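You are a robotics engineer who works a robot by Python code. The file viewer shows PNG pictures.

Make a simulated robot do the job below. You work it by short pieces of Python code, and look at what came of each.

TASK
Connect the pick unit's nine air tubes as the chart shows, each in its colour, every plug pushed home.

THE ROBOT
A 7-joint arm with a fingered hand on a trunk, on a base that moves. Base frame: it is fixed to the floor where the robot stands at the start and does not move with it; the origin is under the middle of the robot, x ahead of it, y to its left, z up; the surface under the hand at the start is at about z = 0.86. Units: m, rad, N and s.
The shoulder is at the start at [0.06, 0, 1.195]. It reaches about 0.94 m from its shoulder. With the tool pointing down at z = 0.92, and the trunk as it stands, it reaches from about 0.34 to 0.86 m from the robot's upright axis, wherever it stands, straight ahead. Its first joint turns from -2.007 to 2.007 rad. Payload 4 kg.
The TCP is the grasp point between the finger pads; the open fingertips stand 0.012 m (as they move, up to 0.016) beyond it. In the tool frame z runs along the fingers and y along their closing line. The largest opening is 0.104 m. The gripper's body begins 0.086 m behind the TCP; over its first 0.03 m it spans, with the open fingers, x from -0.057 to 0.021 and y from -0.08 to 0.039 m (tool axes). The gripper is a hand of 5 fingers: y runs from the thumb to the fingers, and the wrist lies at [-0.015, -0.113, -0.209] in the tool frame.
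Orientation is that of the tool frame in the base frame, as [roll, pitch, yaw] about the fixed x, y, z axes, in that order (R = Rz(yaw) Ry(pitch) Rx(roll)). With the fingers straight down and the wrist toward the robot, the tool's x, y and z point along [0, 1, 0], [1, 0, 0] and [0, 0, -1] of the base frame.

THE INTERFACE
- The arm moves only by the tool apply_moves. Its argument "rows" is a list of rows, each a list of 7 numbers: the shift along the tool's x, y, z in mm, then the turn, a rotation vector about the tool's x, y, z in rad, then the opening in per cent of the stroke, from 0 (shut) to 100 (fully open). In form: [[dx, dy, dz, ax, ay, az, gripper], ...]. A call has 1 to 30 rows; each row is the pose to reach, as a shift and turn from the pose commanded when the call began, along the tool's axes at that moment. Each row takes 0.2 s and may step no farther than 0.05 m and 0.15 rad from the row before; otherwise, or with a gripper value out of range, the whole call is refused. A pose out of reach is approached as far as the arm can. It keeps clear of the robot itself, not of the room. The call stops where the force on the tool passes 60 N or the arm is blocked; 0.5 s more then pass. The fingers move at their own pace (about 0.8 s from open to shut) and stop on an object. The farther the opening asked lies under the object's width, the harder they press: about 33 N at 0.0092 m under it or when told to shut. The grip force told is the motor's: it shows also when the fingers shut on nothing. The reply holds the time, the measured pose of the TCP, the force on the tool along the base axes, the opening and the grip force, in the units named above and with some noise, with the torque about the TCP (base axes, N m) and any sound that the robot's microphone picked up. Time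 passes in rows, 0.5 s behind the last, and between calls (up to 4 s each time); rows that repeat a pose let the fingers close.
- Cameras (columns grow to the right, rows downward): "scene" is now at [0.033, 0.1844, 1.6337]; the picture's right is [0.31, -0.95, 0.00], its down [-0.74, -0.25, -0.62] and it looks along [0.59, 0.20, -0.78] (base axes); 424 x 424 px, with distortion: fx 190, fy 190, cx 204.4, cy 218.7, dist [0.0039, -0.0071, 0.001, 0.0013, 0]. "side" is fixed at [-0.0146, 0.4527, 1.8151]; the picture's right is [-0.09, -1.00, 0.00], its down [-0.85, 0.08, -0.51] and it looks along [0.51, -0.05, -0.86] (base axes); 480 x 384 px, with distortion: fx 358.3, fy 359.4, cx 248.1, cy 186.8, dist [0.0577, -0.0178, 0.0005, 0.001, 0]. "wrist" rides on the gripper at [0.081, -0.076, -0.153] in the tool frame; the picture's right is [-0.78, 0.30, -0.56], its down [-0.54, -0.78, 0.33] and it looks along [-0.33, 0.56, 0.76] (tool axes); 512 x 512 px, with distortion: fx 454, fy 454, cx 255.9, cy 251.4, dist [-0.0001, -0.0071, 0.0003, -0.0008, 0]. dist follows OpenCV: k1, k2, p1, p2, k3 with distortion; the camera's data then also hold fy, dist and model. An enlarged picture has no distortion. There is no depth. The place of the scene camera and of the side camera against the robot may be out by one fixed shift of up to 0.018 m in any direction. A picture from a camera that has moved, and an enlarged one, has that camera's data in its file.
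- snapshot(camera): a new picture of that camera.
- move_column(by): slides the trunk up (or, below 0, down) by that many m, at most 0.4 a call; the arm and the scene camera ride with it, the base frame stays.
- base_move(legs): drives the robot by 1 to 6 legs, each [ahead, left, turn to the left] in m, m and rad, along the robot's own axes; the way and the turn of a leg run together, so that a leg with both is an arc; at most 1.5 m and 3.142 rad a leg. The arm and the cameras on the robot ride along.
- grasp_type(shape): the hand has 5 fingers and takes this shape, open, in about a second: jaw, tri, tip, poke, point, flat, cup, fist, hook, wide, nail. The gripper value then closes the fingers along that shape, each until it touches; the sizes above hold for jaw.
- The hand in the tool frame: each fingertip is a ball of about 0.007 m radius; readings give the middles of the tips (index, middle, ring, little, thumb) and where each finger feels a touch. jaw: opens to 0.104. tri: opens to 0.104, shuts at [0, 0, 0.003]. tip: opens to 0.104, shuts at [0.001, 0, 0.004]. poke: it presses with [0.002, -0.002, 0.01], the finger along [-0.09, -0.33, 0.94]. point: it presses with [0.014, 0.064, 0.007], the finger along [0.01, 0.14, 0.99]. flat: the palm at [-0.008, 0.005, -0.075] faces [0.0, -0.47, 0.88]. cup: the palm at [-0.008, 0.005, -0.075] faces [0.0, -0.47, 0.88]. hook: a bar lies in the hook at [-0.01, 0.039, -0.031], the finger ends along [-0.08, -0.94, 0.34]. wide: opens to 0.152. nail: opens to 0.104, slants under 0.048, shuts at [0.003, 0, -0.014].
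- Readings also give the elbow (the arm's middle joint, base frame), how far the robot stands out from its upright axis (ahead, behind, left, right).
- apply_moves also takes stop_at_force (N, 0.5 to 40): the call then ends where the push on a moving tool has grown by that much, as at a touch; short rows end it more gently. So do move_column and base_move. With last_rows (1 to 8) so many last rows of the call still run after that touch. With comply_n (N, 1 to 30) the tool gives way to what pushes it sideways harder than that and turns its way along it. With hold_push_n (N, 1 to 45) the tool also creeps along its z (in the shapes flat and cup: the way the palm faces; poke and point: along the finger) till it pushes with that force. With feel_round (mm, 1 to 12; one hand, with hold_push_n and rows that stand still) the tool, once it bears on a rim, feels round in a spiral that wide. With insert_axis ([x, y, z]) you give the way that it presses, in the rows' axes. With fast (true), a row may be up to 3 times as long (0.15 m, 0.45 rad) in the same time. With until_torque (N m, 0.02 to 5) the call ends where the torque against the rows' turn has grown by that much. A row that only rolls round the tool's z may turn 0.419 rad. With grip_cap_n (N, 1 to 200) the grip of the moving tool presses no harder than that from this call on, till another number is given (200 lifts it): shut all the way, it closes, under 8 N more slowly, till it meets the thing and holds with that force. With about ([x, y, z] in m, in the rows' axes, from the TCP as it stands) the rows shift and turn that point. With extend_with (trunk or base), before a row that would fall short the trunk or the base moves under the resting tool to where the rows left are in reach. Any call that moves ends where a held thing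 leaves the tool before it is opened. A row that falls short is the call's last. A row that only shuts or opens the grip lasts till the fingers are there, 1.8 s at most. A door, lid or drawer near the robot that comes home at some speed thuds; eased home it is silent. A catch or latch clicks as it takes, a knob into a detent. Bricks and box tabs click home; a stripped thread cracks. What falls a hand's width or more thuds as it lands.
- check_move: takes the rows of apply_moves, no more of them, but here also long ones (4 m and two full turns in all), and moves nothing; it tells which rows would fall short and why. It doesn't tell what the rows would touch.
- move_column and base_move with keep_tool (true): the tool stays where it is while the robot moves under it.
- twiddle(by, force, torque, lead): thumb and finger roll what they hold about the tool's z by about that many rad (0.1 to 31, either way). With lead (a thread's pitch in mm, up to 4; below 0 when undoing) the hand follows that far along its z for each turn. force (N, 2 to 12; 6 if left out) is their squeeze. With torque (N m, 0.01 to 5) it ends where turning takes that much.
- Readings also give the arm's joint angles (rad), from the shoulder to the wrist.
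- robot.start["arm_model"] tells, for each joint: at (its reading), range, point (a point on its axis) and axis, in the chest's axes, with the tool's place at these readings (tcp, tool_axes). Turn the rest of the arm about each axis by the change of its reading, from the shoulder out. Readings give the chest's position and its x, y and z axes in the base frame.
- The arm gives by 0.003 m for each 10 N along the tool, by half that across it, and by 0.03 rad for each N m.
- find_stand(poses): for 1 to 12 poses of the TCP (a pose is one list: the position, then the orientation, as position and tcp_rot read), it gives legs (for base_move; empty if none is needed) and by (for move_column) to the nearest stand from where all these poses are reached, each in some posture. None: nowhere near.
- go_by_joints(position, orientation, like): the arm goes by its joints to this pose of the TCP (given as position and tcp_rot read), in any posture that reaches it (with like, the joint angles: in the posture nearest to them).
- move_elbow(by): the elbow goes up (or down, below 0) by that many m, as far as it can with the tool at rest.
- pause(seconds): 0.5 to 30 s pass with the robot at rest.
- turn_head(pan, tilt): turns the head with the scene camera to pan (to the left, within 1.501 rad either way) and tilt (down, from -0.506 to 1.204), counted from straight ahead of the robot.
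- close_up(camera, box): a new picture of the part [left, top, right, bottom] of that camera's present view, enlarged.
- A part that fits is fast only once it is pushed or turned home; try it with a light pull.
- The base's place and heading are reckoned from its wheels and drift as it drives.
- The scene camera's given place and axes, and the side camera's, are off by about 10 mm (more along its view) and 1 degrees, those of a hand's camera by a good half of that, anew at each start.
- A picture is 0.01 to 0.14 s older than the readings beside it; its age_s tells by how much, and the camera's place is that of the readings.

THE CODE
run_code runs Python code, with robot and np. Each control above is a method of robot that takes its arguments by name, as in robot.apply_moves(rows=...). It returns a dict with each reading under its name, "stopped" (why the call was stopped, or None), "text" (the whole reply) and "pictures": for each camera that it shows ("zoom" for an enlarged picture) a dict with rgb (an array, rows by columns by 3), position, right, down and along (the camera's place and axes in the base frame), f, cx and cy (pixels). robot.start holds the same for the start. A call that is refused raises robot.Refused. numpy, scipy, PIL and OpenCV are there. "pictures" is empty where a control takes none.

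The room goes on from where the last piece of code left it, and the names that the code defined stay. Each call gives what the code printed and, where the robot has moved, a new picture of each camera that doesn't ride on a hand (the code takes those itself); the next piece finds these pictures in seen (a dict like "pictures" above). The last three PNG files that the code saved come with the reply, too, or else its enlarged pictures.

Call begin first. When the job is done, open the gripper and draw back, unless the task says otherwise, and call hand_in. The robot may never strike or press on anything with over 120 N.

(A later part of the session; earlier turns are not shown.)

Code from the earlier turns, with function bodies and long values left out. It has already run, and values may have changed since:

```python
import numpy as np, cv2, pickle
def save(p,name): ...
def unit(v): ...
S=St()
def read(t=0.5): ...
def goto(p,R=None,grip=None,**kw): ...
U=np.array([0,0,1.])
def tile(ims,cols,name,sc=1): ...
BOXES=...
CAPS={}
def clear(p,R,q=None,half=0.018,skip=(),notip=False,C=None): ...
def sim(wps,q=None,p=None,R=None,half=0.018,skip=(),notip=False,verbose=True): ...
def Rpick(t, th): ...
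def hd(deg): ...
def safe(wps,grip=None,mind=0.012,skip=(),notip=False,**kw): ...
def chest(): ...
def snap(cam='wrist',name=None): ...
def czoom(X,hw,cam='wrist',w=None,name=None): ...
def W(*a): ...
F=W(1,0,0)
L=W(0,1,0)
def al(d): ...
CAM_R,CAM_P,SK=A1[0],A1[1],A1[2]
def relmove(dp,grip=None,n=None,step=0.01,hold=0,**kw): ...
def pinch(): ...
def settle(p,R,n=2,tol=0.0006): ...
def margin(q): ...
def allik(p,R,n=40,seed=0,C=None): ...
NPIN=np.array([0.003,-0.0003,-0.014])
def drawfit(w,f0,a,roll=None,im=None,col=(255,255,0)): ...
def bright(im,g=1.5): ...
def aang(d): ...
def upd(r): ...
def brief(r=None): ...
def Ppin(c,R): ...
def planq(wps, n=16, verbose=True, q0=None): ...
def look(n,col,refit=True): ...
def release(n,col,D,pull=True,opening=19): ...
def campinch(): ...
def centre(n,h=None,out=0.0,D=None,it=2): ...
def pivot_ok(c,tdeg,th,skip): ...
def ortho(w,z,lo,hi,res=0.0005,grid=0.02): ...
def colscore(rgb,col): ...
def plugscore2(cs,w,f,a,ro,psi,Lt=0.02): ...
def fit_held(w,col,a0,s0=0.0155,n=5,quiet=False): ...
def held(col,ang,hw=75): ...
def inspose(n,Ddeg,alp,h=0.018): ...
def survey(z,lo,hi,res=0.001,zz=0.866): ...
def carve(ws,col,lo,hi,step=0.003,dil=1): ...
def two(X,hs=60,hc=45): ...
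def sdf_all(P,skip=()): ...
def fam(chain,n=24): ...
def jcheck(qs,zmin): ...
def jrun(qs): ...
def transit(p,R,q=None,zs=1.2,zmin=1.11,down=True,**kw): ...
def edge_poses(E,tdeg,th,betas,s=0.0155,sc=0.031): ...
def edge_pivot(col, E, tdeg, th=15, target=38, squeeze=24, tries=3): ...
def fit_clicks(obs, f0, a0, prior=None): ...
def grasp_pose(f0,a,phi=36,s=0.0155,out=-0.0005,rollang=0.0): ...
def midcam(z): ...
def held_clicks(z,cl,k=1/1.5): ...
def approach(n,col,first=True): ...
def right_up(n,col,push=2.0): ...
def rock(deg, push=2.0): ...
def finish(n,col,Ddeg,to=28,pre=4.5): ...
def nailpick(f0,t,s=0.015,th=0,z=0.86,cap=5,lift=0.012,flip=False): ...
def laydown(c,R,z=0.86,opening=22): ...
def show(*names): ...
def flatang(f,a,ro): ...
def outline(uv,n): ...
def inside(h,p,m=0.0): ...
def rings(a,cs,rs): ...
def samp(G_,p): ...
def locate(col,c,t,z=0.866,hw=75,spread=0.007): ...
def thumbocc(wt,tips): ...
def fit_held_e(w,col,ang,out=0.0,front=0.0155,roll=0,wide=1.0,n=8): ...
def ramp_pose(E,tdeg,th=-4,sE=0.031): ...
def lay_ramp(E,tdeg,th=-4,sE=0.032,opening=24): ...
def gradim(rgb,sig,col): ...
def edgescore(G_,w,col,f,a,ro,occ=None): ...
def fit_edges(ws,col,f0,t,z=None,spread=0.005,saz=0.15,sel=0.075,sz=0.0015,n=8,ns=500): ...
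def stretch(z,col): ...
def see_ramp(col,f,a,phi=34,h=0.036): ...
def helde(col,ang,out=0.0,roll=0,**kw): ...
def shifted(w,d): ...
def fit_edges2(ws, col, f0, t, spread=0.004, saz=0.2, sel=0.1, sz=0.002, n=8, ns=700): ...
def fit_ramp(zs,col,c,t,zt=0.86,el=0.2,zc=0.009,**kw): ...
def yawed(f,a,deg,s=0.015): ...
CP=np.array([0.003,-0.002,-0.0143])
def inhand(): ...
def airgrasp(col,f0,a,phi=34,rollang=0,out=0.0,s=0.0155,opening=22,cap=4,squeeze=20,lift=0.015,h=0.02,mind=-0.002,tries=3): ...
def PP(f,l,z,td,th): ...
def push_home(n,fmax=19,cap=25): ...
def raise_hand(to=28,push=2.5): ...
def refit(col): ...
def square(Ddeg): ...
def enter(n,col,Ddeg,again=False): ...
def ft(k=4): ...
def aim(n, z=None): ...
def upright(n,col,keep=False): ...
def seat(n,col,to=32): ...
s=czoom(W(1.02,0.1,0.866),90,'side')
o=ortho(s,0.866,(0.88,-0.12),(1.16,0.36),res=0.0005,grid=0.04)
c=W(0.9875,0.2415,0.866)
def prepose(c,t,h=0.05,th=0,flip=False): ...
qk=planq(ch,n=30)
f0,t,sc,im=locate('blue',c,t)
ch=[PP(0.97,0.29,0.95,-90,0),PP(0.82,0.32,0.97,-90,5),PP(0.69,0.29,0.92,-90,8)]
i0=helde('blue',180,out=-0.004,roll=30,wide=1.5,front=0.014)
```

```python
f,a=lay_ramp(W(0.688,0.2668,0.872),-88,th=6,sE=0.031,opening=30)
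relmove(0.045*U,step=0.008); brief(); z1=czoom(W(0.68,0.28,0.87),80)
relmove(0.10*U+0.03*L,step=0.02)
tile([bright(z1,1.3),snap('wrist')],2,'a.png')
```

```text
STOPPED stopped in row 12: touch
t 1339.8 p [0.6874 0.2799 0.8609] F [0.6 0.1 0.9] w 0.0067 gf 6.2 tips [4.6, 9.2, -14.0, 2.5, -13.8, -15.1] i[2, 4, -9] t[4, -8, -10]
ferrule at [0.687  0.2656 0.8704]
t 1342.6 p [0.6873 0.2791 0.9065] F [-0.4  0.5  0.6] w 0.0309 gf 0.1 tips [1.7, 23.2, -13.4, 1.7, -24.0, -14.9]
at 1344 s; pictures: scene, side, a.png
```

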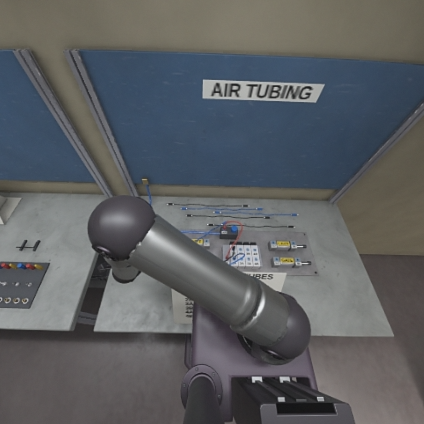

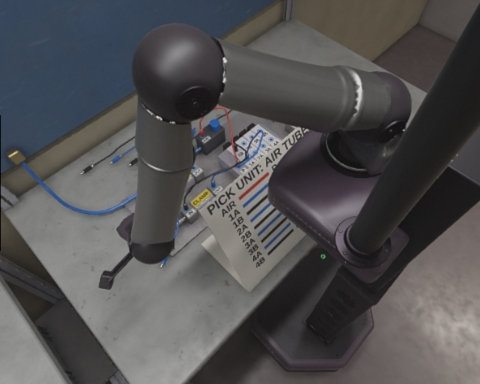

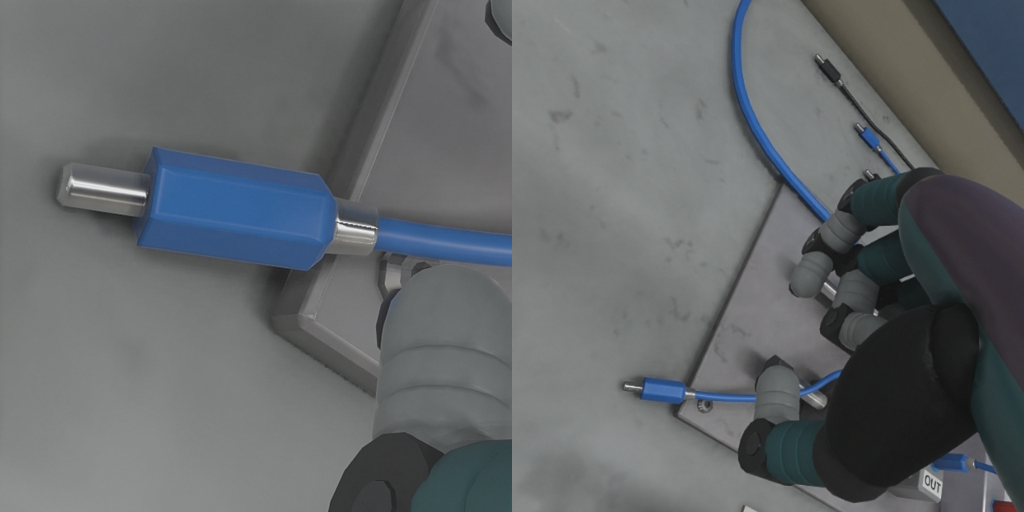

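```python
c=W(0.681,0.283,0.869); t=hd(115); ar=unit(t-0.2*U)
pg,Rg,nr=grasp_pose(c+0.0135*ar,ar,phi=36)
S.hf,S.ha=CP+0.0155*aang(28),aang(28)
for D in (5,20):
    HANG=[PP(0.67,0.36,1.0,110,35),PP(0.64,0.40,1.15,100,52),PP(0.59,0.41,1.31,90,62),PP(0.65,0.36,1.2,70,50),PP(0.76,0.22,1.13,45,15),PP(0.82,0.09,1.05,D+5,-25),inspose('LIFT_OUT',D,50,0.02),inspose('LIFT_OUT',D,50,0.0)]
    qk=planq([(pg-0.04*nr,Rg),(pg,Rg)]+HANG,n=30)
print(np.round(S.q,2))
```

```text
plan q [-0.87  1.5  -0.2   1.13 -2.33 -1.24 -0.35] -> [-0.22  1.72 -0.39  0.78 -2.11 -1.68  1.43] margin 0.32 clear 0.079 s6 0.92
plan q [-0.7   1.49  0.08  1.13 -2.66 -1.14 -0.2 ] -> [-0.2   1.77 -0.21  0.6  -2.45 -1.76  1.44] margin 0.20 clear 0.077 s6 0.66
[-1.17  1.03  0.04  1.77  1.74 -0.66 -0.74]
at 1344 s; pictures: none, as the robot has not moved
```

```python
src='''
def view_ramp(col,c,t,phi=36,**kw):
    # hand is already a few cm above the plug, tilted for the grasp; second view from a steeper hand
    read(); z2=czoom(c,60); p0,R0=S.p.copy(),S.R.copy()
    R=Rpick(unit(t*[1,1,0]),0); safe([(Ppin(c+0.05*U+0.016*t,R),R)],mind=0.0); read(); z1=czoom(c,60)
    S.zs=[z1,z2]; return fit_ramp(S.zs,col,c,t,**kw)
def airgrasp(col,f0,a,phi=34,rollang=0,out=0.0,s=0.015,opening=22,cap=4,squeeze=20,lift=0.015,h=0.02,mind=-0.004,tries=2,tol=0.0016):
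    pg,Rg,nr=grasp_pose(f0,a,phi=phi,s=s,out=out,rollang=rollang)
    safe([(pg-h*nr,Rg)],grip=opening,mind=mind,ds=0.02); settle(pg-h*nr,Rg)
    goto(pg-0.009*nr,Rg,ds=0.004,stop_at_force=2.0)
    w=snap('wrist'); cp=np.array([0.003,-0.001,-0.0145]); e=((w['tp']+w['tR']@cp)+(S.p+S.R@cp))/2-(pg+Rg@cp)
    el=e-nr*(e@nr)
    if np.linalg.norm(el)>0.0004: relmove(-el,n=1)
    r=relmove(-nr*(e@nr),step=0.001,stop_at_force=2.0); left=(pg-S.p)@nr; print('left over %.1f mm'%(left*1000))
    ims=[]
    if r['stopped'] and left>0.004: return False,[stretch(czoom(f0-s*a,90),col)]
    for k in range(tries):
        relmove(0*U,grip=0,n=1,hold=5,grip_cap_n=cap); brief()
        if S.w<0.003: return False,[stretch(czoom(f0-s*a,90),col)]
        ims=[helde(col,phi,wide=1.1,front=s)]; o,fr,nrm=inhand()
        if abs(o-out)<tol or k==tries-1 or (o>out and S.f[2]>1.5): break
        relmove(0*U,grip=opening-4,n=1,hold=1)
        relmove(S.R@(nrm*(o-out)*0.8),step=0.001,stop_at_force=2.5)
    if abs(o)>0.0028: return False,ims
    relmove(0*U,n=1,hold=3,grip_cap_n=10); relmove(lift*U,step=0.005); relmove(0*U,n=1,hold=3,grip_cap_n=squeeze); brief()
    return S.w>0.003,ims+[helde(col,phi-3,front=s)]
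'''
open('lib43.py','w').write(src); exec(src)
D=8; HANG=[PP(0.67,0.36,1.0,110,35),PP(0.64,0.40,1.15,100,52),PP(0.59,0.41,1.31,90,62),PP(0.65,0.36,1.2,70,50),PP(0.76,0.22,1.13,45,15),PP(0.82,0.09,1.05,D+5,-25),inspose('LIFT_OUT',D,50,0.02)]
qk=planq([(pg-0.04*nr,Rg),(pg,Rg)]+HANG,n=30)
safe([(W(0.72,0.36,1.12),S.R)],mind=0.0)
transit(pg-0.04*nr,Rg,qk,zs=1.13,zmin=1.08,mind=0.002); print(np.round(S.q,2))
f1,a1,fl,ims=view_ramp('blue',c,t); tile(ims,2,'a.png')
```

```text
plan q [-0.87  1.5  -0.2   1.13 -2.33 -1.24 -0.35] -> [-0.25  1.68 -0.4   0.81 -2.14 -1.71  1.41] margin 0.29 clear 0.084 s6 0.92
[-0.88  1.51 -0.22  1.13 -2.31 -1.25 -0.35]
ramp f [0.679  0.2991 0.8641] az 109.8 el -17.2 mid z 0.8687 flat 28 score 0.83 shift [0.3 0.2]
at 1360 s; pictures: scene, side, a.png
```

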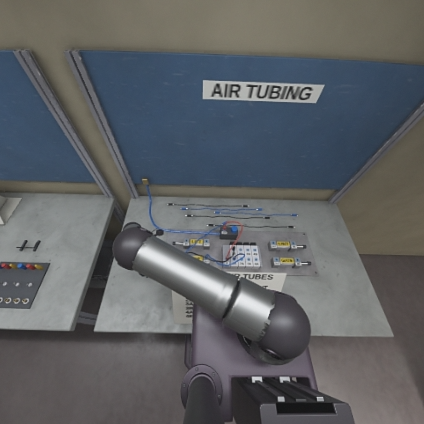

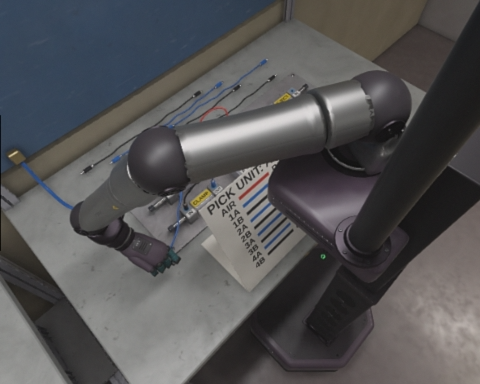

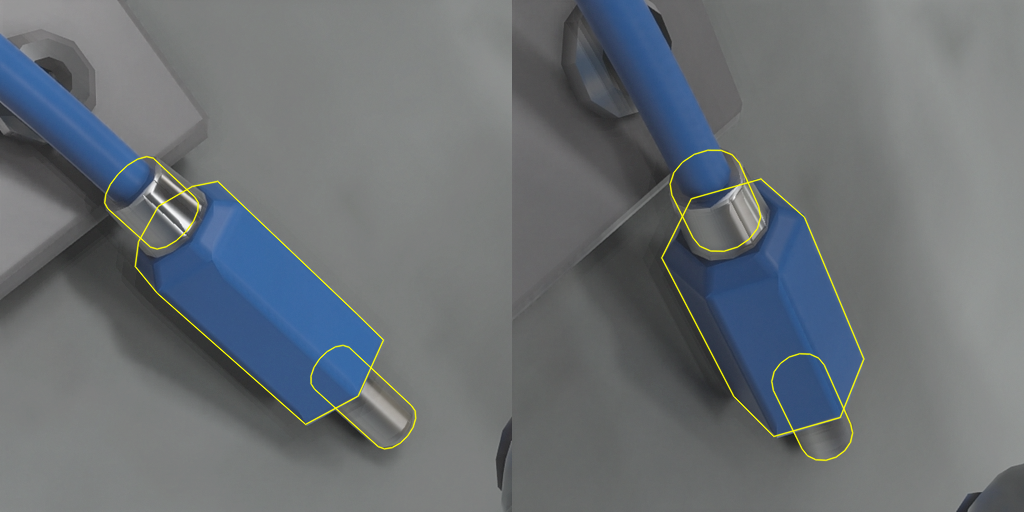

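```python
ok,ims=airgrasp('blue',f1,a1,phi=38,rollang=6,out=0.0); print(ok); tile(ims,2,'a.png')
```

```text
left over -0.0 mm
t 1368.1 p [0.6783 0.2918 0.8563] F [0.1 0.1 1. ] w 0.0099 gf 3.3 tips [4.4, 10.9, -13.8, 2.6, -13.5, -16.2] i[4, 5, -14] t[3, -9, -16]
held: angle 38.8 yaw 0.9 out -2.6 y 0.7 front 14.0 roll 10 score 0.51 tip [-18.9  -0.9  -0. ]
t 1372.2 p [0.6788 0.2924 0.8589] F [-0.2 -0.   0.1] w 0.0086 gf 3.6 tips [3.9, 10.8, -13.2, 2.5, -13.9, -16.7] i[3, 5, -12] t[3, -7, -16]
held: angle 39.0 yaw 0.2 out -0.7 y 1.0 front 13.9 roll -2 score 0.54 tip [-17.6  -0.9   1.5]
t 1375.0 p [0.678  0.2934 0.875 ] F [ 0.3 -0.1  0.1] w 0.0059 gf 20.0 tips [2.8, 10.2, -13.0, 3.2, -13.2, -14.8] i[0, 5, -9] t[0, -7, -10]
held: angle 38.0 yaw -2.1 out -0.4 y 1.2 front 14.6 roll -0 score 0.60 tip [-18.2  -1.8   1.8]
True
at 1375 s; pictures: scene, side, a.png
```

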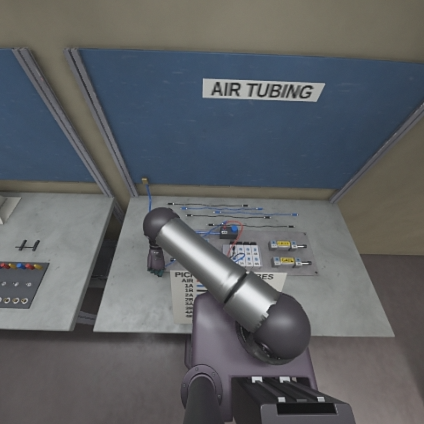

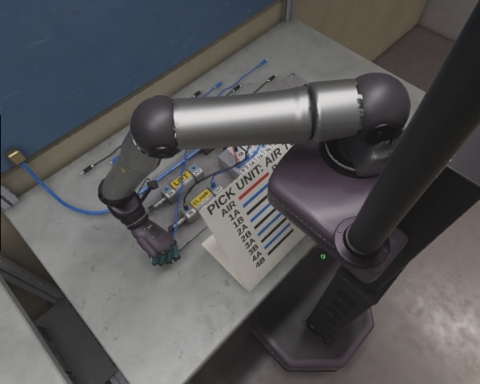

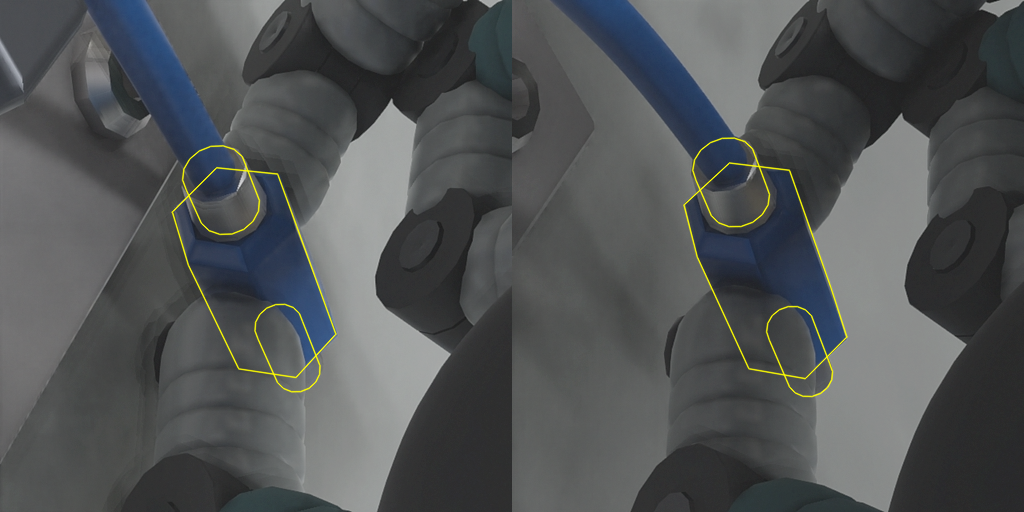

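```python
S.hf0,S.ha0=S.hf.copy(),S.ha.copy()
H1=[PP(0.70,0.29,1.0,110,40),PP(0.72,0.27,1.15,105,55),PP(0.72,0.27,1.31,100,65)]
sim(H1+[PP(0.66,0.36,1.36,92,66),PP(0.59,0.42,1.33,88,66)],half=0.011)
ims=[]
r=safe(H1[:2],mind=0.0,ds=0.02,stop_at_force=2.5); brief(); ims+=[czoom(W(0.85,0.1,0.9),60,'scene')]
if not r['stopped']:
    r=safe(H1[2:],mind=0.0,ds=0.02,stop_at_force=2.5); brief(); ims+=two(W(0.85,0.1,0.9),110,60)
refit('blue'); tile(ims,3,'a.png')
```

```text
sim err 0.0000 margin 0.33 q [-0.8   0.51  0.09  1.83 -1.7  -1.15 -0.45] [(0.0331, 'plate', 'tip'), (0.0341, 'carriage', 'upper'), (0.0369, 'table', 'tip'), (0.0402, 'rodC', 'thumb')]
t 1386.5 p [0.7157 0.2831 1.1417] F [ 0.2 -0.1  0.2] w 0.006 gf 20.4 tips [2.8, 10.2, -13.0, 2.2, -14.0, -15.5] i[0, 5, -8] t[0, -7, -11]
t 1393.8 p [0.7155 0.2824 1.3078] F [-0.3 -0.7 -0.7] w 0.0059 gf 20.1 tips [2.8, 10.2, -13.0, 2.2, -14.0, -15.5] i[0, 5, -8] t[0, -7, -11]
held: angle 35.0 yaw 0.4 out -0.1 y 1.0 front 15.5 roll -2 score 0.64 tip [-19.6  -0.8   1.4]
at 1395 s; pictures: scene, side, a.png
```

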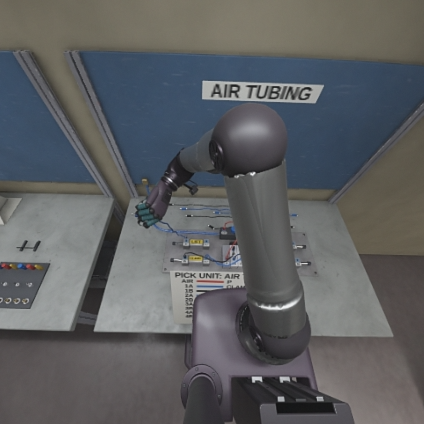

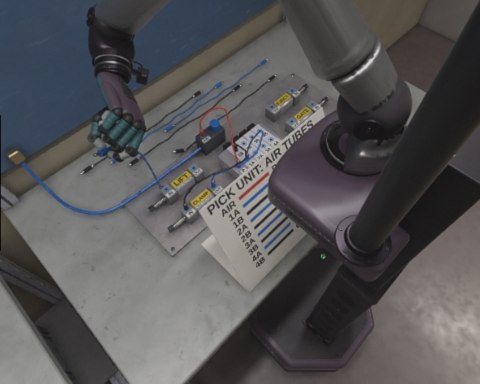

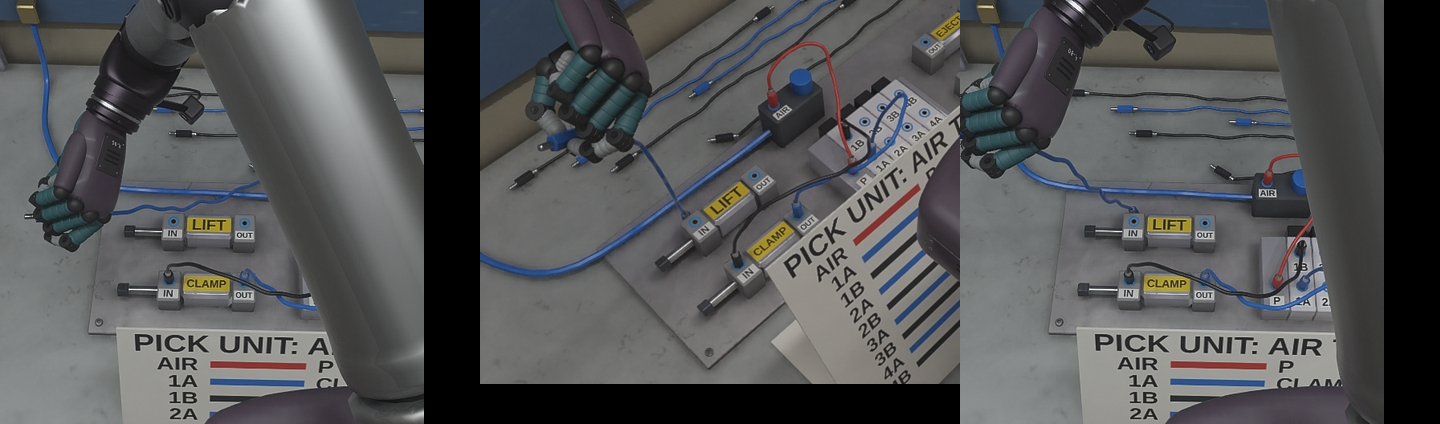

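```python
H2=[PP(0.78,0.25,1.33,95,65),PP(0.78,0.26,1.39,92,66),PP(0.74,0.38,1.385,88,66),PP(0.60,0.43,1.36,85,66)]
sim(H2,half=0.011)
r=safe(H2,mind=0.0,ds=0.015,stop_at_force=2.5); brief(); read(2)
ims=two(W(0.65,0.33,0.95),110,60); refit('blue'); tile(ims,2,'a.png')
```

```text
sim err 0.0000 margin 0.26 q [-0.81  0.48  0.09  1.79 -1.69 -1.12 -0.37] [(0.091, 'carriage', 'upper'), (0.206, 'wall', 'flange'), (0.2104, 'chart', 'cam'), (0.2953, 'black1', 'cam')]
t 1412.0 p [0.6026 0.4428 1.3575] F [ 0.   0.5 -0.4] w 0.0055 gf 20.0 tips [2.8, 10.2, -13.0, 2.2, -14.0, -15.5] i[0, 4, -9] t[0, -8, -9]
held: angle 33.3 yaw 5.0 out -0.5 y 0.9 front 14.2 roll -14 score 0.55 tip [-19.    1.2  -0.4]
at 1415 s; pictures: scene, side, a.png
```

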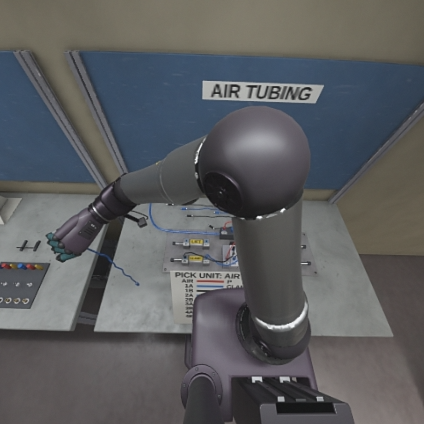

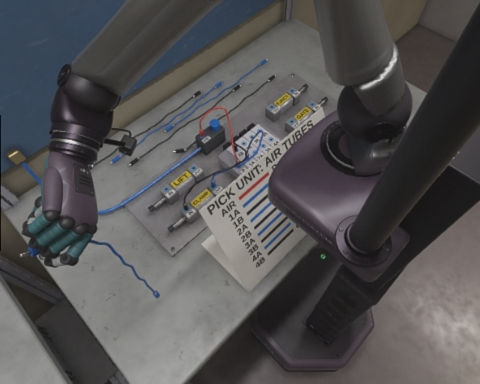

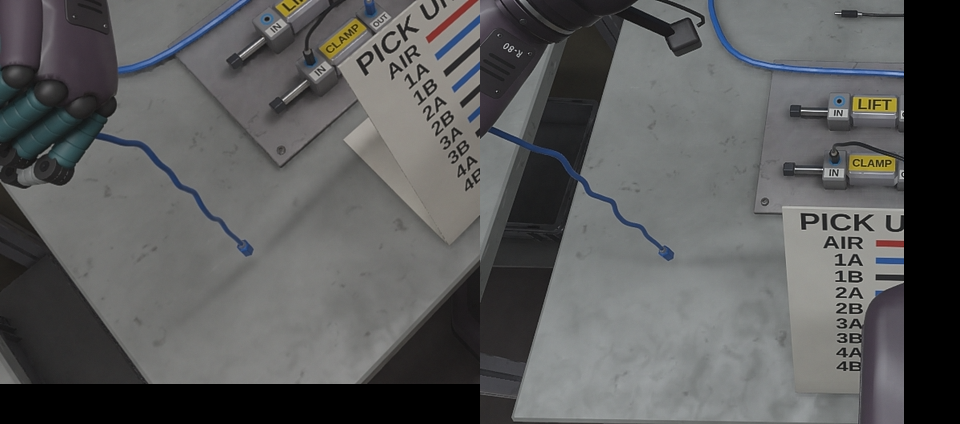

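```python
n='LIFT_OUT'; D=8
H3=[PP(0.63,0.43,1.29,85,64),PP(0.68,0.36,1.2,70,50),PP(0.78,0.22,1.13,45,15),PP(0.83,0.09,1.05,D+5,-25),inspose(n,D,48,0.025)]
sim(H3,half=0.011)
r=safe(H3,mind=0.0,ds=0.025,stop_at_force=2.5,skip=('black1','blue1')); brief()
i1=helde('blue',28,wide=1.6,front=0.0145); tile([i1,snap('wrist')]+two(W(0.74,0.2,0.92),110,60),2,'a.png')
```

```text
sim err 0.0000 margin 0.31 q [-0.26  1.66 -0.42  0.84 -2.12 -1.69  1.37] [(0.03, 'carriage', 'upper'), (0.0366, 'LIFT_OUT', 'knuckle'), (0.0388, 'LIFT', 'knuckle'), (0.0394, 'hose', 'knuckle')]
t 1441.5 p [0.8104 0.0466 0.9553] F [-0.   1.2 -0.9] w 0.0055 gf 20.5 tips [4.2, 9.0, -13.3, 1.9, -12.1, -16.0] i[2, 4, -12] t[2, -7, -14]
held: angle 29.0 yaw -4.2 out -0.1 y 0.7 front 14.3 roll -11 score 0.60 tip [-20.   -3.2  -1.7]
at 1442 s; pictures: scene, side, a.png
```

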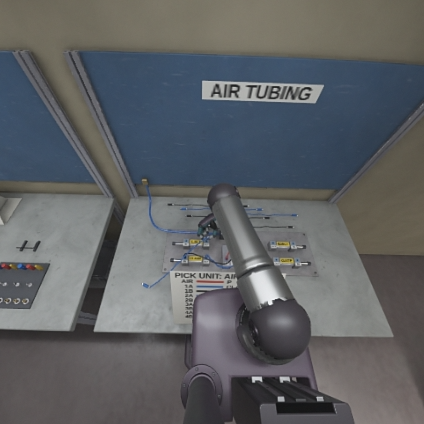

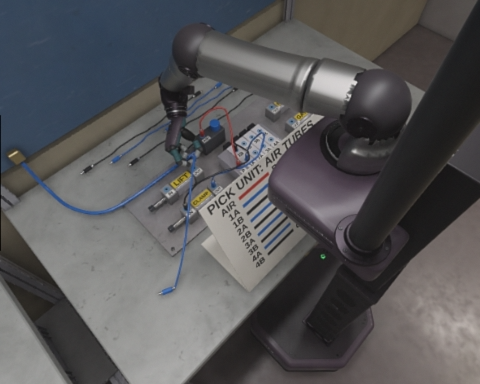

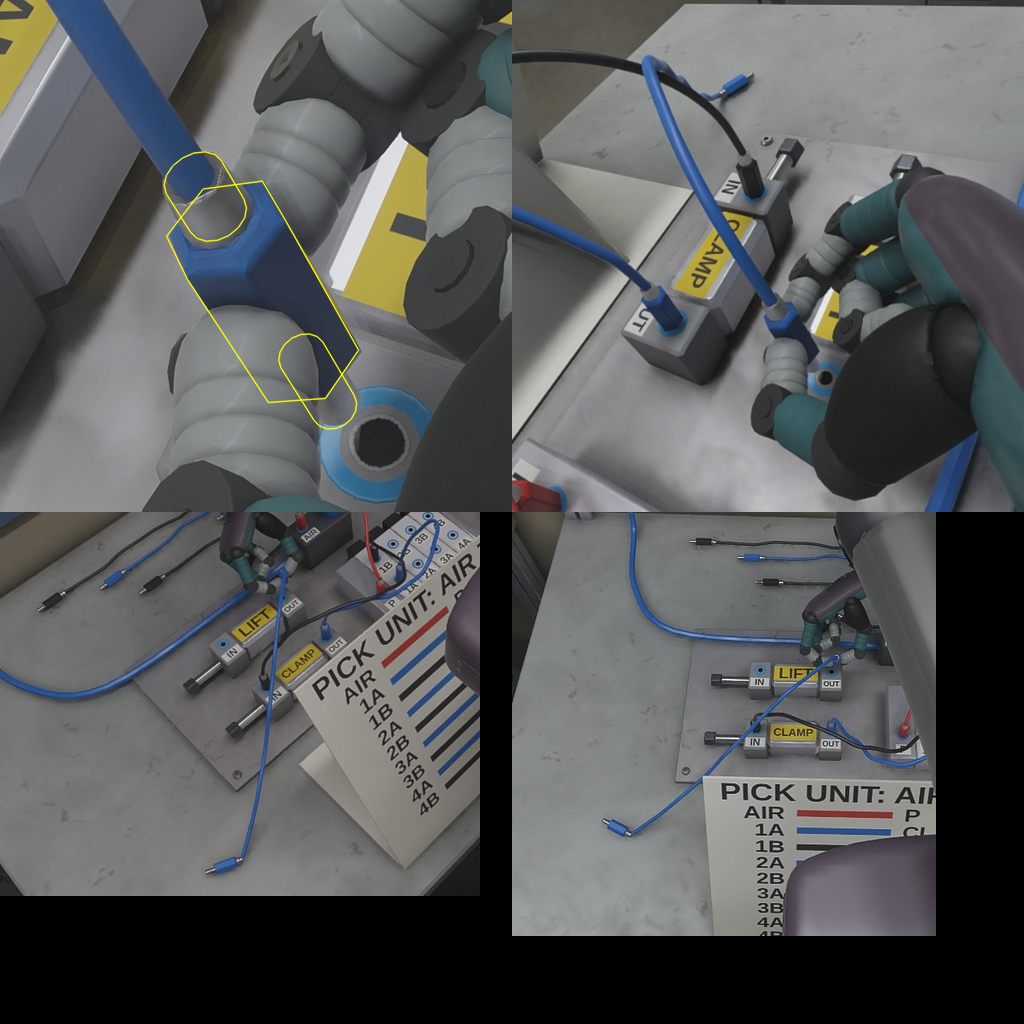

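```python
src='''
def enter(n,col,Ddeg,again=False):
    ims=[]
    if not again:
        square(Ddeg); i0=refit(col); d,ims=approach(n,col); ims=ims[:1]
    else: d,im=look(n,col,False)
    def good(d): return (d[2]>0.0007 and np.linalg.norm(d[:2])<0.002) or (d[2]>-0.0005 and np.linalg.norm(d[:2])<0.0007)
    for k in range(3):
        if good(d): break
        relmove(0.001*U,n=1); relmove(d*[1,1,0]+0.0002*hd(Ddeg),n=1); relmove(-0.007*U,step=0.001,stop_at_force=2.2); d,im=look(n,col,False)
    ok=good(d)
    if ok: relmove(0.003*(S.R@S.ha),step=0.001,stop_at_force=2.0)
    d,im=look(n,col,False)
    print('entered' if ok else 'NOT ENTERED'); return ok,ims+[im]
'''
open('lib44.py','w').write(src); exec(src)
ok,ims=enter(n,'blue',D)
if ok:
    ok,im2=upright(n,'blue'); ims+=im2
print(ok); tile(ims,3,'a.png')
```

```text
held: angle 28.3 yaw -4.4 out -0.1 y 0.9 front 14.4 roll -11 score 0.61 tip [-20.2  -3.1  -1.8]
  hole off [0.9 0.8] score 0.54 tip->hole [ -1.    6.2 -25.1] tilt [13.5  1.7]
  hole off [-0.4  0.9] score 0.46 tip->hole [-2.2  0.7 -8.2] tilt [13.5  1.7]
  hole off [ 0.2 -1.1] score 0.24 tip->hole [ 1.  -0.8 -1.8] tilt [13.7  1.9]
STOPPED stopped in row 7: touch
t 1448.2 p [0.8105 0.0519 0.9255] F [ 0.   0.  -1.3] w 0.0056 gf 19.7 tips [4.2, 9.0, -13.3, 1.9, -12.1, -16.0] i[2, 4, -11] t[1, -7, -14]
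  hole off [-0.2  0.9] score 0.16 tip->hole [-0.4 -0.3  2. ] tilt [13.7  1.9]
STOPPED stopped in row 3: touch
  hole off [-0.2  0.9] score 0.16 tip->hole [-0.3 -0.2  2.1] tilt [13.7  1.9]
entered
STOPPED stopped in row 6: touch
t 1456.8 p [0.8172 0.0541 0.9236] F [-1.6 -1.1  1.5] w 0.0057 gf 6.1 tips [2.9, 10.3, -13.4, 3.0, -12.7, -14.8] i[4, 5, -14] t[1, -7, -11]
  hole off [-0.   0.1] score 0.04 tip->hole [-0.   0.5  6.6] tilt [-0.1 -5.3]
True
at 1457 s; pictures: scene, side, a.png
```

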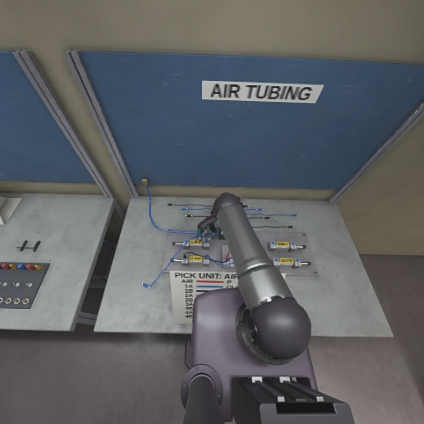

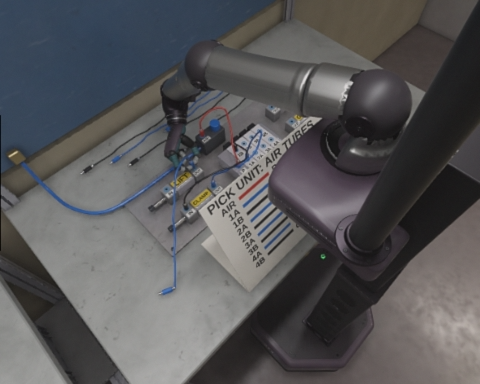

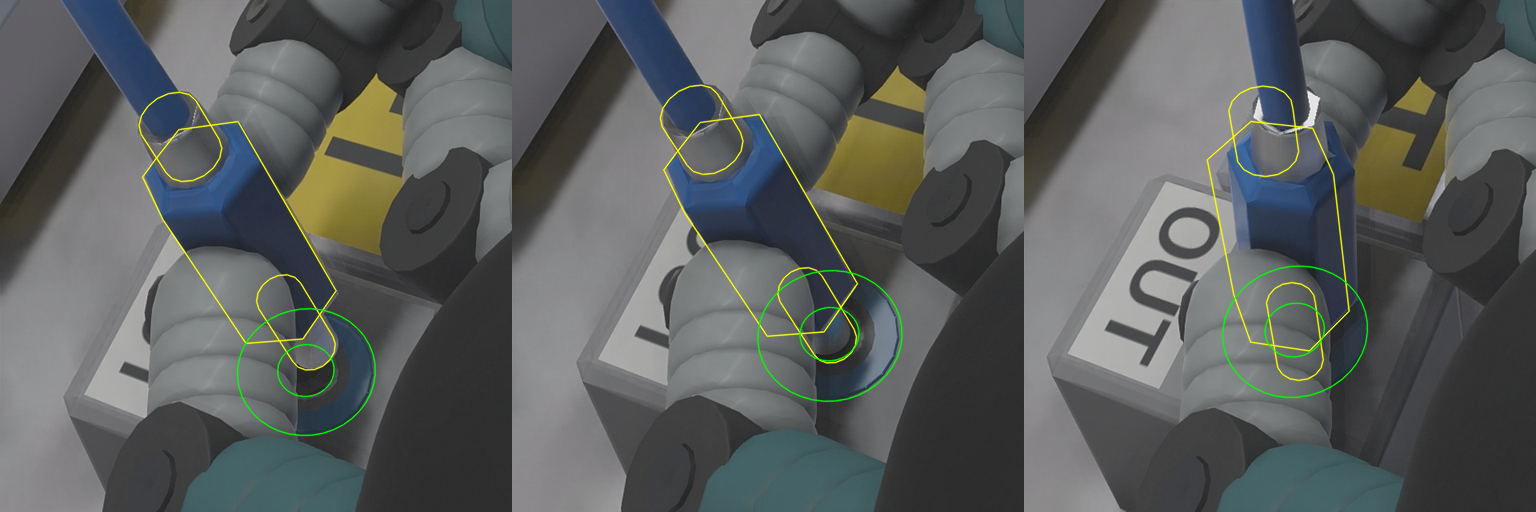

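```python
src='''
def relax(k=3,gain=0.0005):
    for i in range(k):
        relmove(0*U,n=1,hold=3); lat=S.f*[1,1,0]
        if np.linalg.norm(lat)<0.9: break
        relmove(np.clip(lat*gain,-0.0012,0.0012),n=1)
def seat(n,col,Ddeg,to=32):
    relax(2); raise_hand(to); relax(); brief()
    z=czoom(SK[n]+0.02*U,60); i0=drawfit(z,SK[n]+0.006*U,-U,None,stretch(z,col))
    ok=push_home(n,fmax=17); brief(); ims=[i0]
    return ok,ims+[stretch(czoom(SK[n]+0.015*U,60),col)]
'''
open('lib45.py','w').write(src); exec(src)
ok,ims=seat(n,'blue',D); print(ok); tile(ims,2,'a.png')
```

```text
t 1465.9 p [0.8176 0.0534 0.9208] F [-1.4 -0.5  3.1] w 0.0061 gf 5.7 tips [3.8, 9.3, -13.9, 2.7, -13.3, -15.1] i[3, 4, -14] t[1, -8, -12]
push [(21.1, 2.0), (21.0, 6.4), (19.3, 8.5), (18.0, 8.5), (14.2, 6.6), (13.0, 6.0), (10.2, 5.0), (9.4, 5.5)] NO SNAP
t 1474.4 p [0.8108 0.0504 0.9088] F [-2.1 -1.1  5.5] w 0.0001 gf 24.7 tips [4.4, 2.1, -14.0, 4.2, -7.1, -15.0] m[-4, 5, -35]
False
at 1474 s; pictures: scene, side, a.png
```

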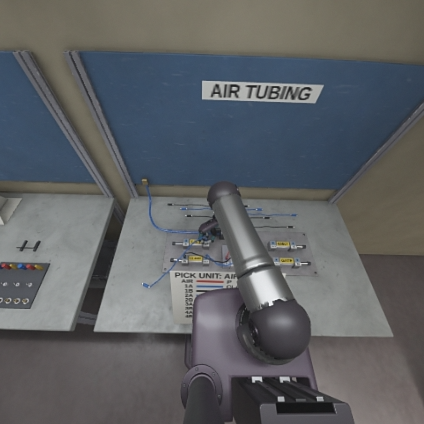

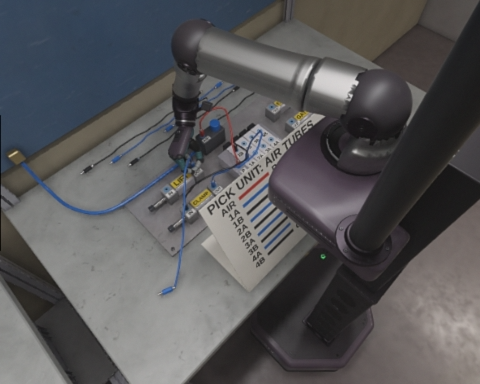

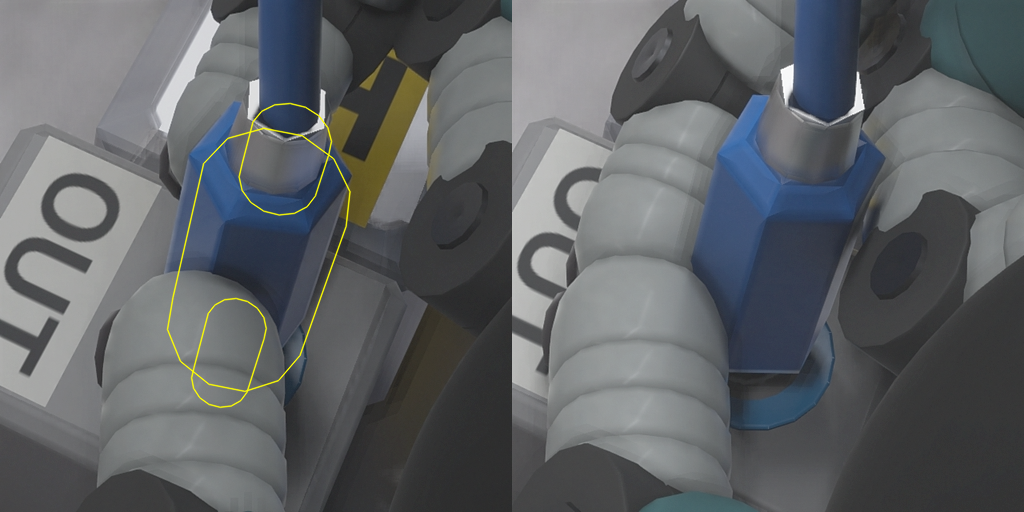

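```python
relmove(0.003*U,grip=19,n=1,hold=2)
ok=finish(n,'blue',D,pre=-9); print(ok); tile([S.i_open,stretch(czoom(SK[n]+0.015*U,60),'blue')],2,'a.png')
```

```text
t 1475.6 p [0.8141 0.0515 0.9107] F [ 1.8 -1.   0.9] w 0.0214 gf 0.0 tips [2.4, 18.8, -14.5, 2.3, -17.8, -15.4] m[-4, 4, -26]
height 10.9
centre: last corr [-0.3  0.8  0.4]
t 1482.7 p [0.8225 0.052  0.9231] F [0.4 0.6 0.3] w 0.0087 gf 5.8 tips [3.8, 11.5, -14.5, 2.7, -12.8, -14.3] i[3, 6, -9] t[4, -8, -11]
>> heard: snap
push [(23.4, 4.1), (23.1, 7.0), (21.8, 11.5), (20.6, 12.2), (18.1, 9.8), (17.5, 9.8), (16.2, 10.8), (16.1, 12.3)] snap
t 1491.3 p [0.8261 0.0541 0.9149] F [ 1.3  1.  12.3] w 0.0082 gf 24.8 tips [3.0, 10.9, -15.0, 2.6, -11.8, -15.8] i[1, 6, -9] t[3, -7, -10]
True
at 1491 s; pictures: scene, side, a.png
```

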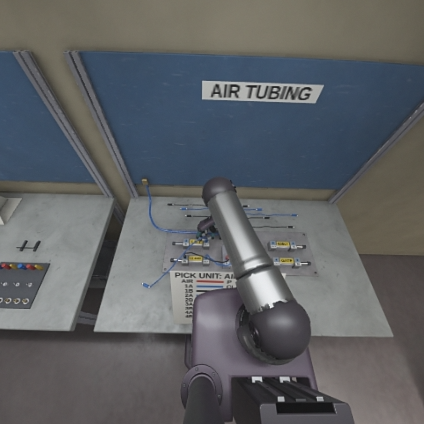

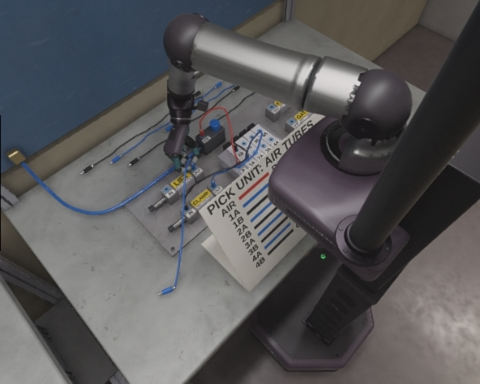

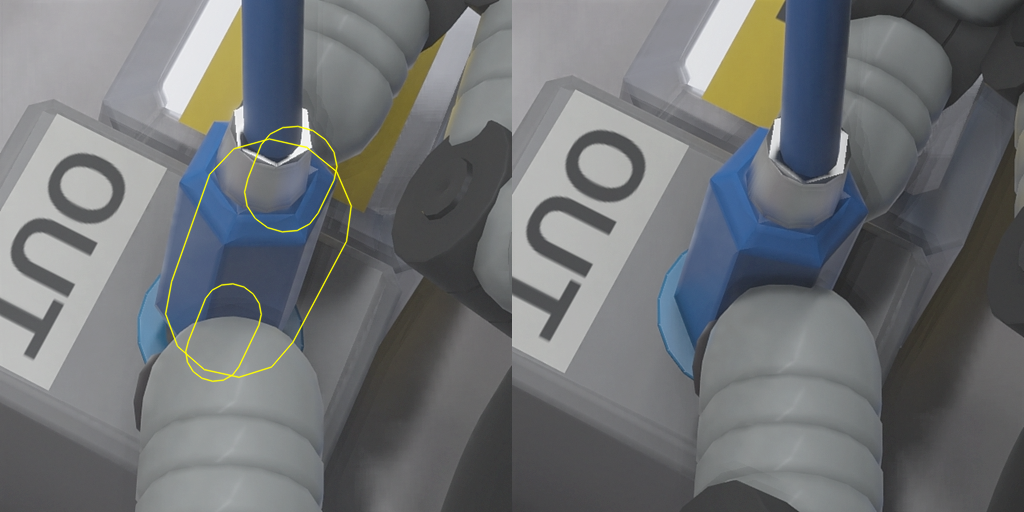

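```python
src='''
def push_home(n,fmax=19,cap=25):
    relmove(0*U,n=1,hold=2,grip_cap_n=cap); got=False; log=[]; after=0; y=unit(S.R[:,1]*[1,1,0])
    for k in range(16):
        fy=S.f@y; lat=y*fy*0.00015*(abs(fy)>1.5)
        r=relmove(-0.0016*U+lat,n=2,hold=2); log.append((round(float((pinch()[2]-SK[n][2])*1000),1),round(float(S.f[2]),1)))
        after+=got; got=got or 'snap' in r['text']
        if S.f[2]>fmax or (got and after>=1 and S.f[2]>11) or pinch()[2]-SK[n][2]<0.0095 or S.w<0.003: break
    print('push',log,'snap' if got else 'NO SNAP'); return got
'''
open('lib46.py','w').write(src); exec(src)
release(n,'blue',hd(D)); brief(); z=czoom(SK[n]+0.015*U,70)
CAPS['blue2']=[(W(0.826,0.052,0.95),W(0.80,0.08,1.04),0.003),(W(0.80,0.08,1.04),W(0.70,0.18,1.02),0.003)]
safe([(S.p+0.02*F+0.12*U,S.R)],mind=-0.002)
s=czoom(W(1.0,-0.35,0.866),90,'side'); o=ortho(s,0.866,(0.84,-0.62),(1.12,-0.14),res=0.0005,grid=0.04)
save(stretch(z,'blue'),'a.png'); save(o,'b.png')
```

```text
pull -2.3 N, rose -1.8 mm
t 1507.0 p [0.8599 0.0593 0.9892] F [-0.9  0.2  0.1] w 0.0201 gf 0.1 tips [2.8, 18.1, -13.3, 1.1, -18.3, -14.5]
at 1508 s; pictures: scene, side, a.png, b.png
```

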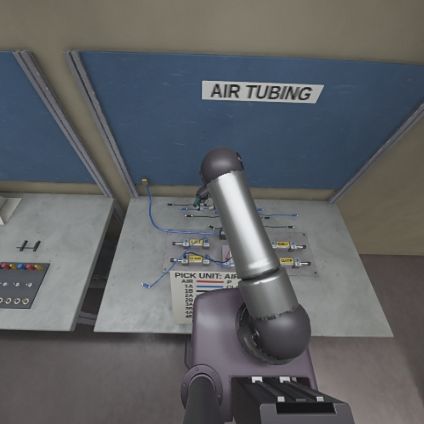

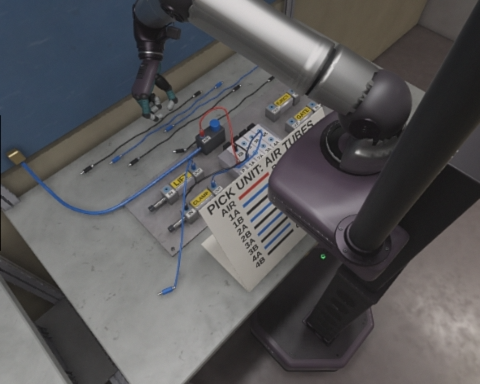

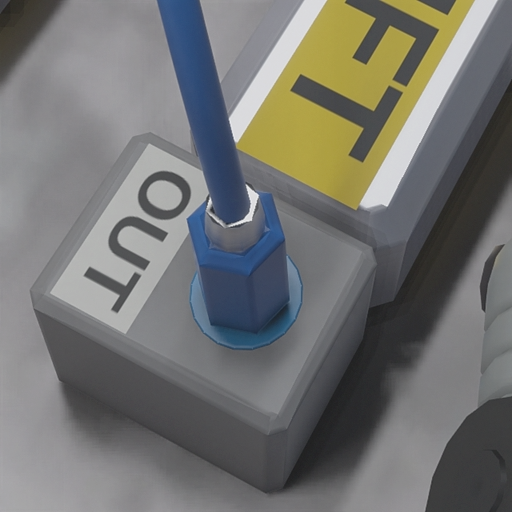

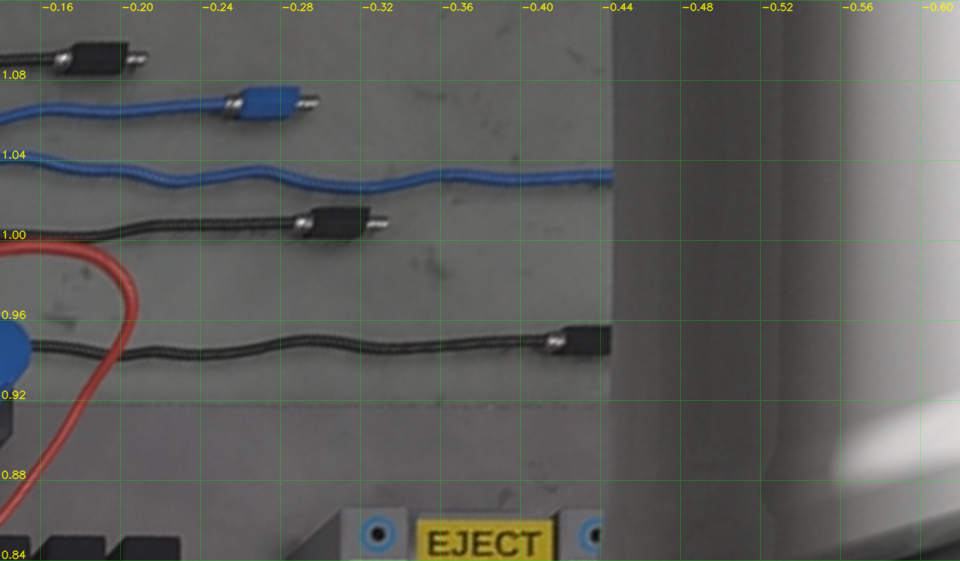

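```python
c=W(1.033,-0.474,0.866); t=hd(-90)
S.hf,S.ha=CP+0.015*aang(30),aang(30)
ar=unit(hd(-92)-0.2*U); pg,Rg,nr=grasp_pose(W(0.908,-0.51,0.872)+0.031*ar,ar,phi=36)
def carryR(n,D): 
    p1,R1=inspose(n,D,47,0.018); return [PP(0.89,-0.48,0.98,-85,10),PP(0.80,-0.33,1.12,-60,-15),(W(p1[0]+0.01,p1[1]-0.07,1.08),R1),(p1+0.03*hd(-80)+0.012*U,R1),(p1,R1)]
ch=[prepose(c,t),PP(1.033,-0.472,0.868,-90,0),PP(0.908,-0.525,0.875,-90,0),(pg,Rg)]+carryR('2A',-45)
qk=planq(ch,n=30)
for cc in ((1.033,-0.472),(1.07,-0.272),(1.092,-0.185),(0.97,-0.43)):
    qs=allik(*PP(cc[0],cc[1],0.868,-90,0),16); print(cc,[(np.round(q,2).tolist(),round(float(margin(q)),2)) for q in sorted(qs,key=margin)[-1:]])
print(np.round(S.q,2))
```

```text
no plan
(1.033, -0.472) []
(1.07, -0.272) [([0.47, 1.68, 0.22, 0.79, 0.79, 0.15, -1.31], 0.75)]
(1.092, -0.185) [([-0.04, 1.74, -0.59, 0.82, -1.23, -0.4, 1.69], 0.78)]
(0.97, -0.43) [([0.69, 1.66, -0.04, 0.82, -1.85, -0.44, 1.32], 0.78)]
[-0.36  1.21 -0.54  1.16 -2.09 -1.62  1.21]
at 1508 s; pictures: none, as the robot has not moved
```

```python
safe([(W(0.90,0.0,1.22),Rpick(hd(-20),0))],mind=0.0)
print(chest()[0]); r=upd(robot.move_column(by=-0.07,keep_tool=True)); print(r['stopped']); brief(); print(chest()[0])
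lo,hi=BOXES['carriage']; BOXES['carriage']=(np.array(lo)-[0,0,0.07],np.array(hi)-[0,0,0.07])
qk=planq(ch,n=30); print(np.round(S.q,2))
```

```text
[ 0.3674 -0.0796  1.3688]
None
t 1511.8 p [ 0.898  -0.0005  1.2217] F [ 0.3  0.2 -0.5] w 0.0201 gf 0.1 tips [2.8, 18.1, -13.3, 1.1, -18.3, -14.5] 
[ 0.3669 -0.0807  1.301 ]
plan q [ 0.62  1.65 -0.38  0.47 -1.97 -0.71  1.85] -> [ 0.64  1.22  0.06  1.72 -2.3  -1.08  1.29] margin 0.40 clear 0.080 s6 0.17
[-0.5   0.56 -0.77  1.69 -2.01 -1.21  1.22]
at 1512 s; pictures: scene, side
```

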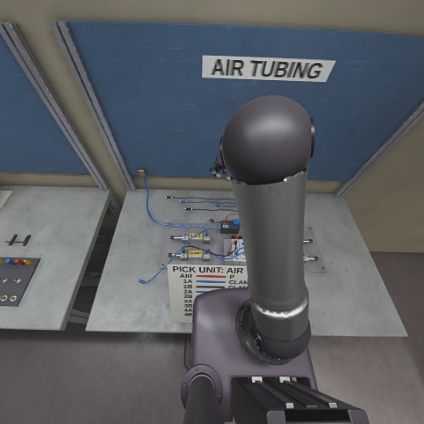

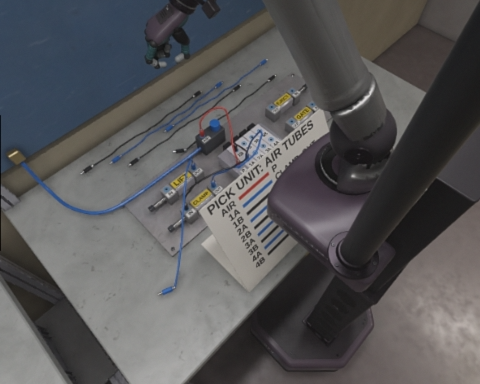

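```python
qa=planq(ch[:3],n=30); qb=planq(ch[3:],n=30)
relmove(0*U,grip=26,n=1)
transit(*ch[0],qa,zs=1.15,zmin=1.11,mind=0.004); print(np.round(S.q,2))
f0,t,sc,im=locate('blue',c,t)
s=czoom(W(0.9,-0.5,0.868),30,'scene'); o=ortho(s,0.868,(0.84,-0.58),(1.0,-0.42),res=0.0003125,grid=0.02)
tile([im,snap('wrist'),o],3,'a.png')
```

```text
plan q [ 0.64  1.64 -0.28  0.47 -2.09 -0.69  1.87] -> [ 0.85  1.51 -0.1   0.87 -1.97 -0.62  1.36] margin 0.40 clear 0.081 s6 0.61
plan q [ 0.57  1.46 -0.36  1.17 -0.83 -0.42  0.34] -> [ 0.45  1.23 -0.16  1.72 -2.09 -1.22  1.17] margin 0.52 clear 0.103 s6 0.43
[ 0.64  1.59 -0.26  0.56 -2.07 -0.68  1.82]
lying [ 1.0311 -0.487   0.866 ] az -90.1 score 0.75
at 1519 s; pictures: scene, side, a.png
```

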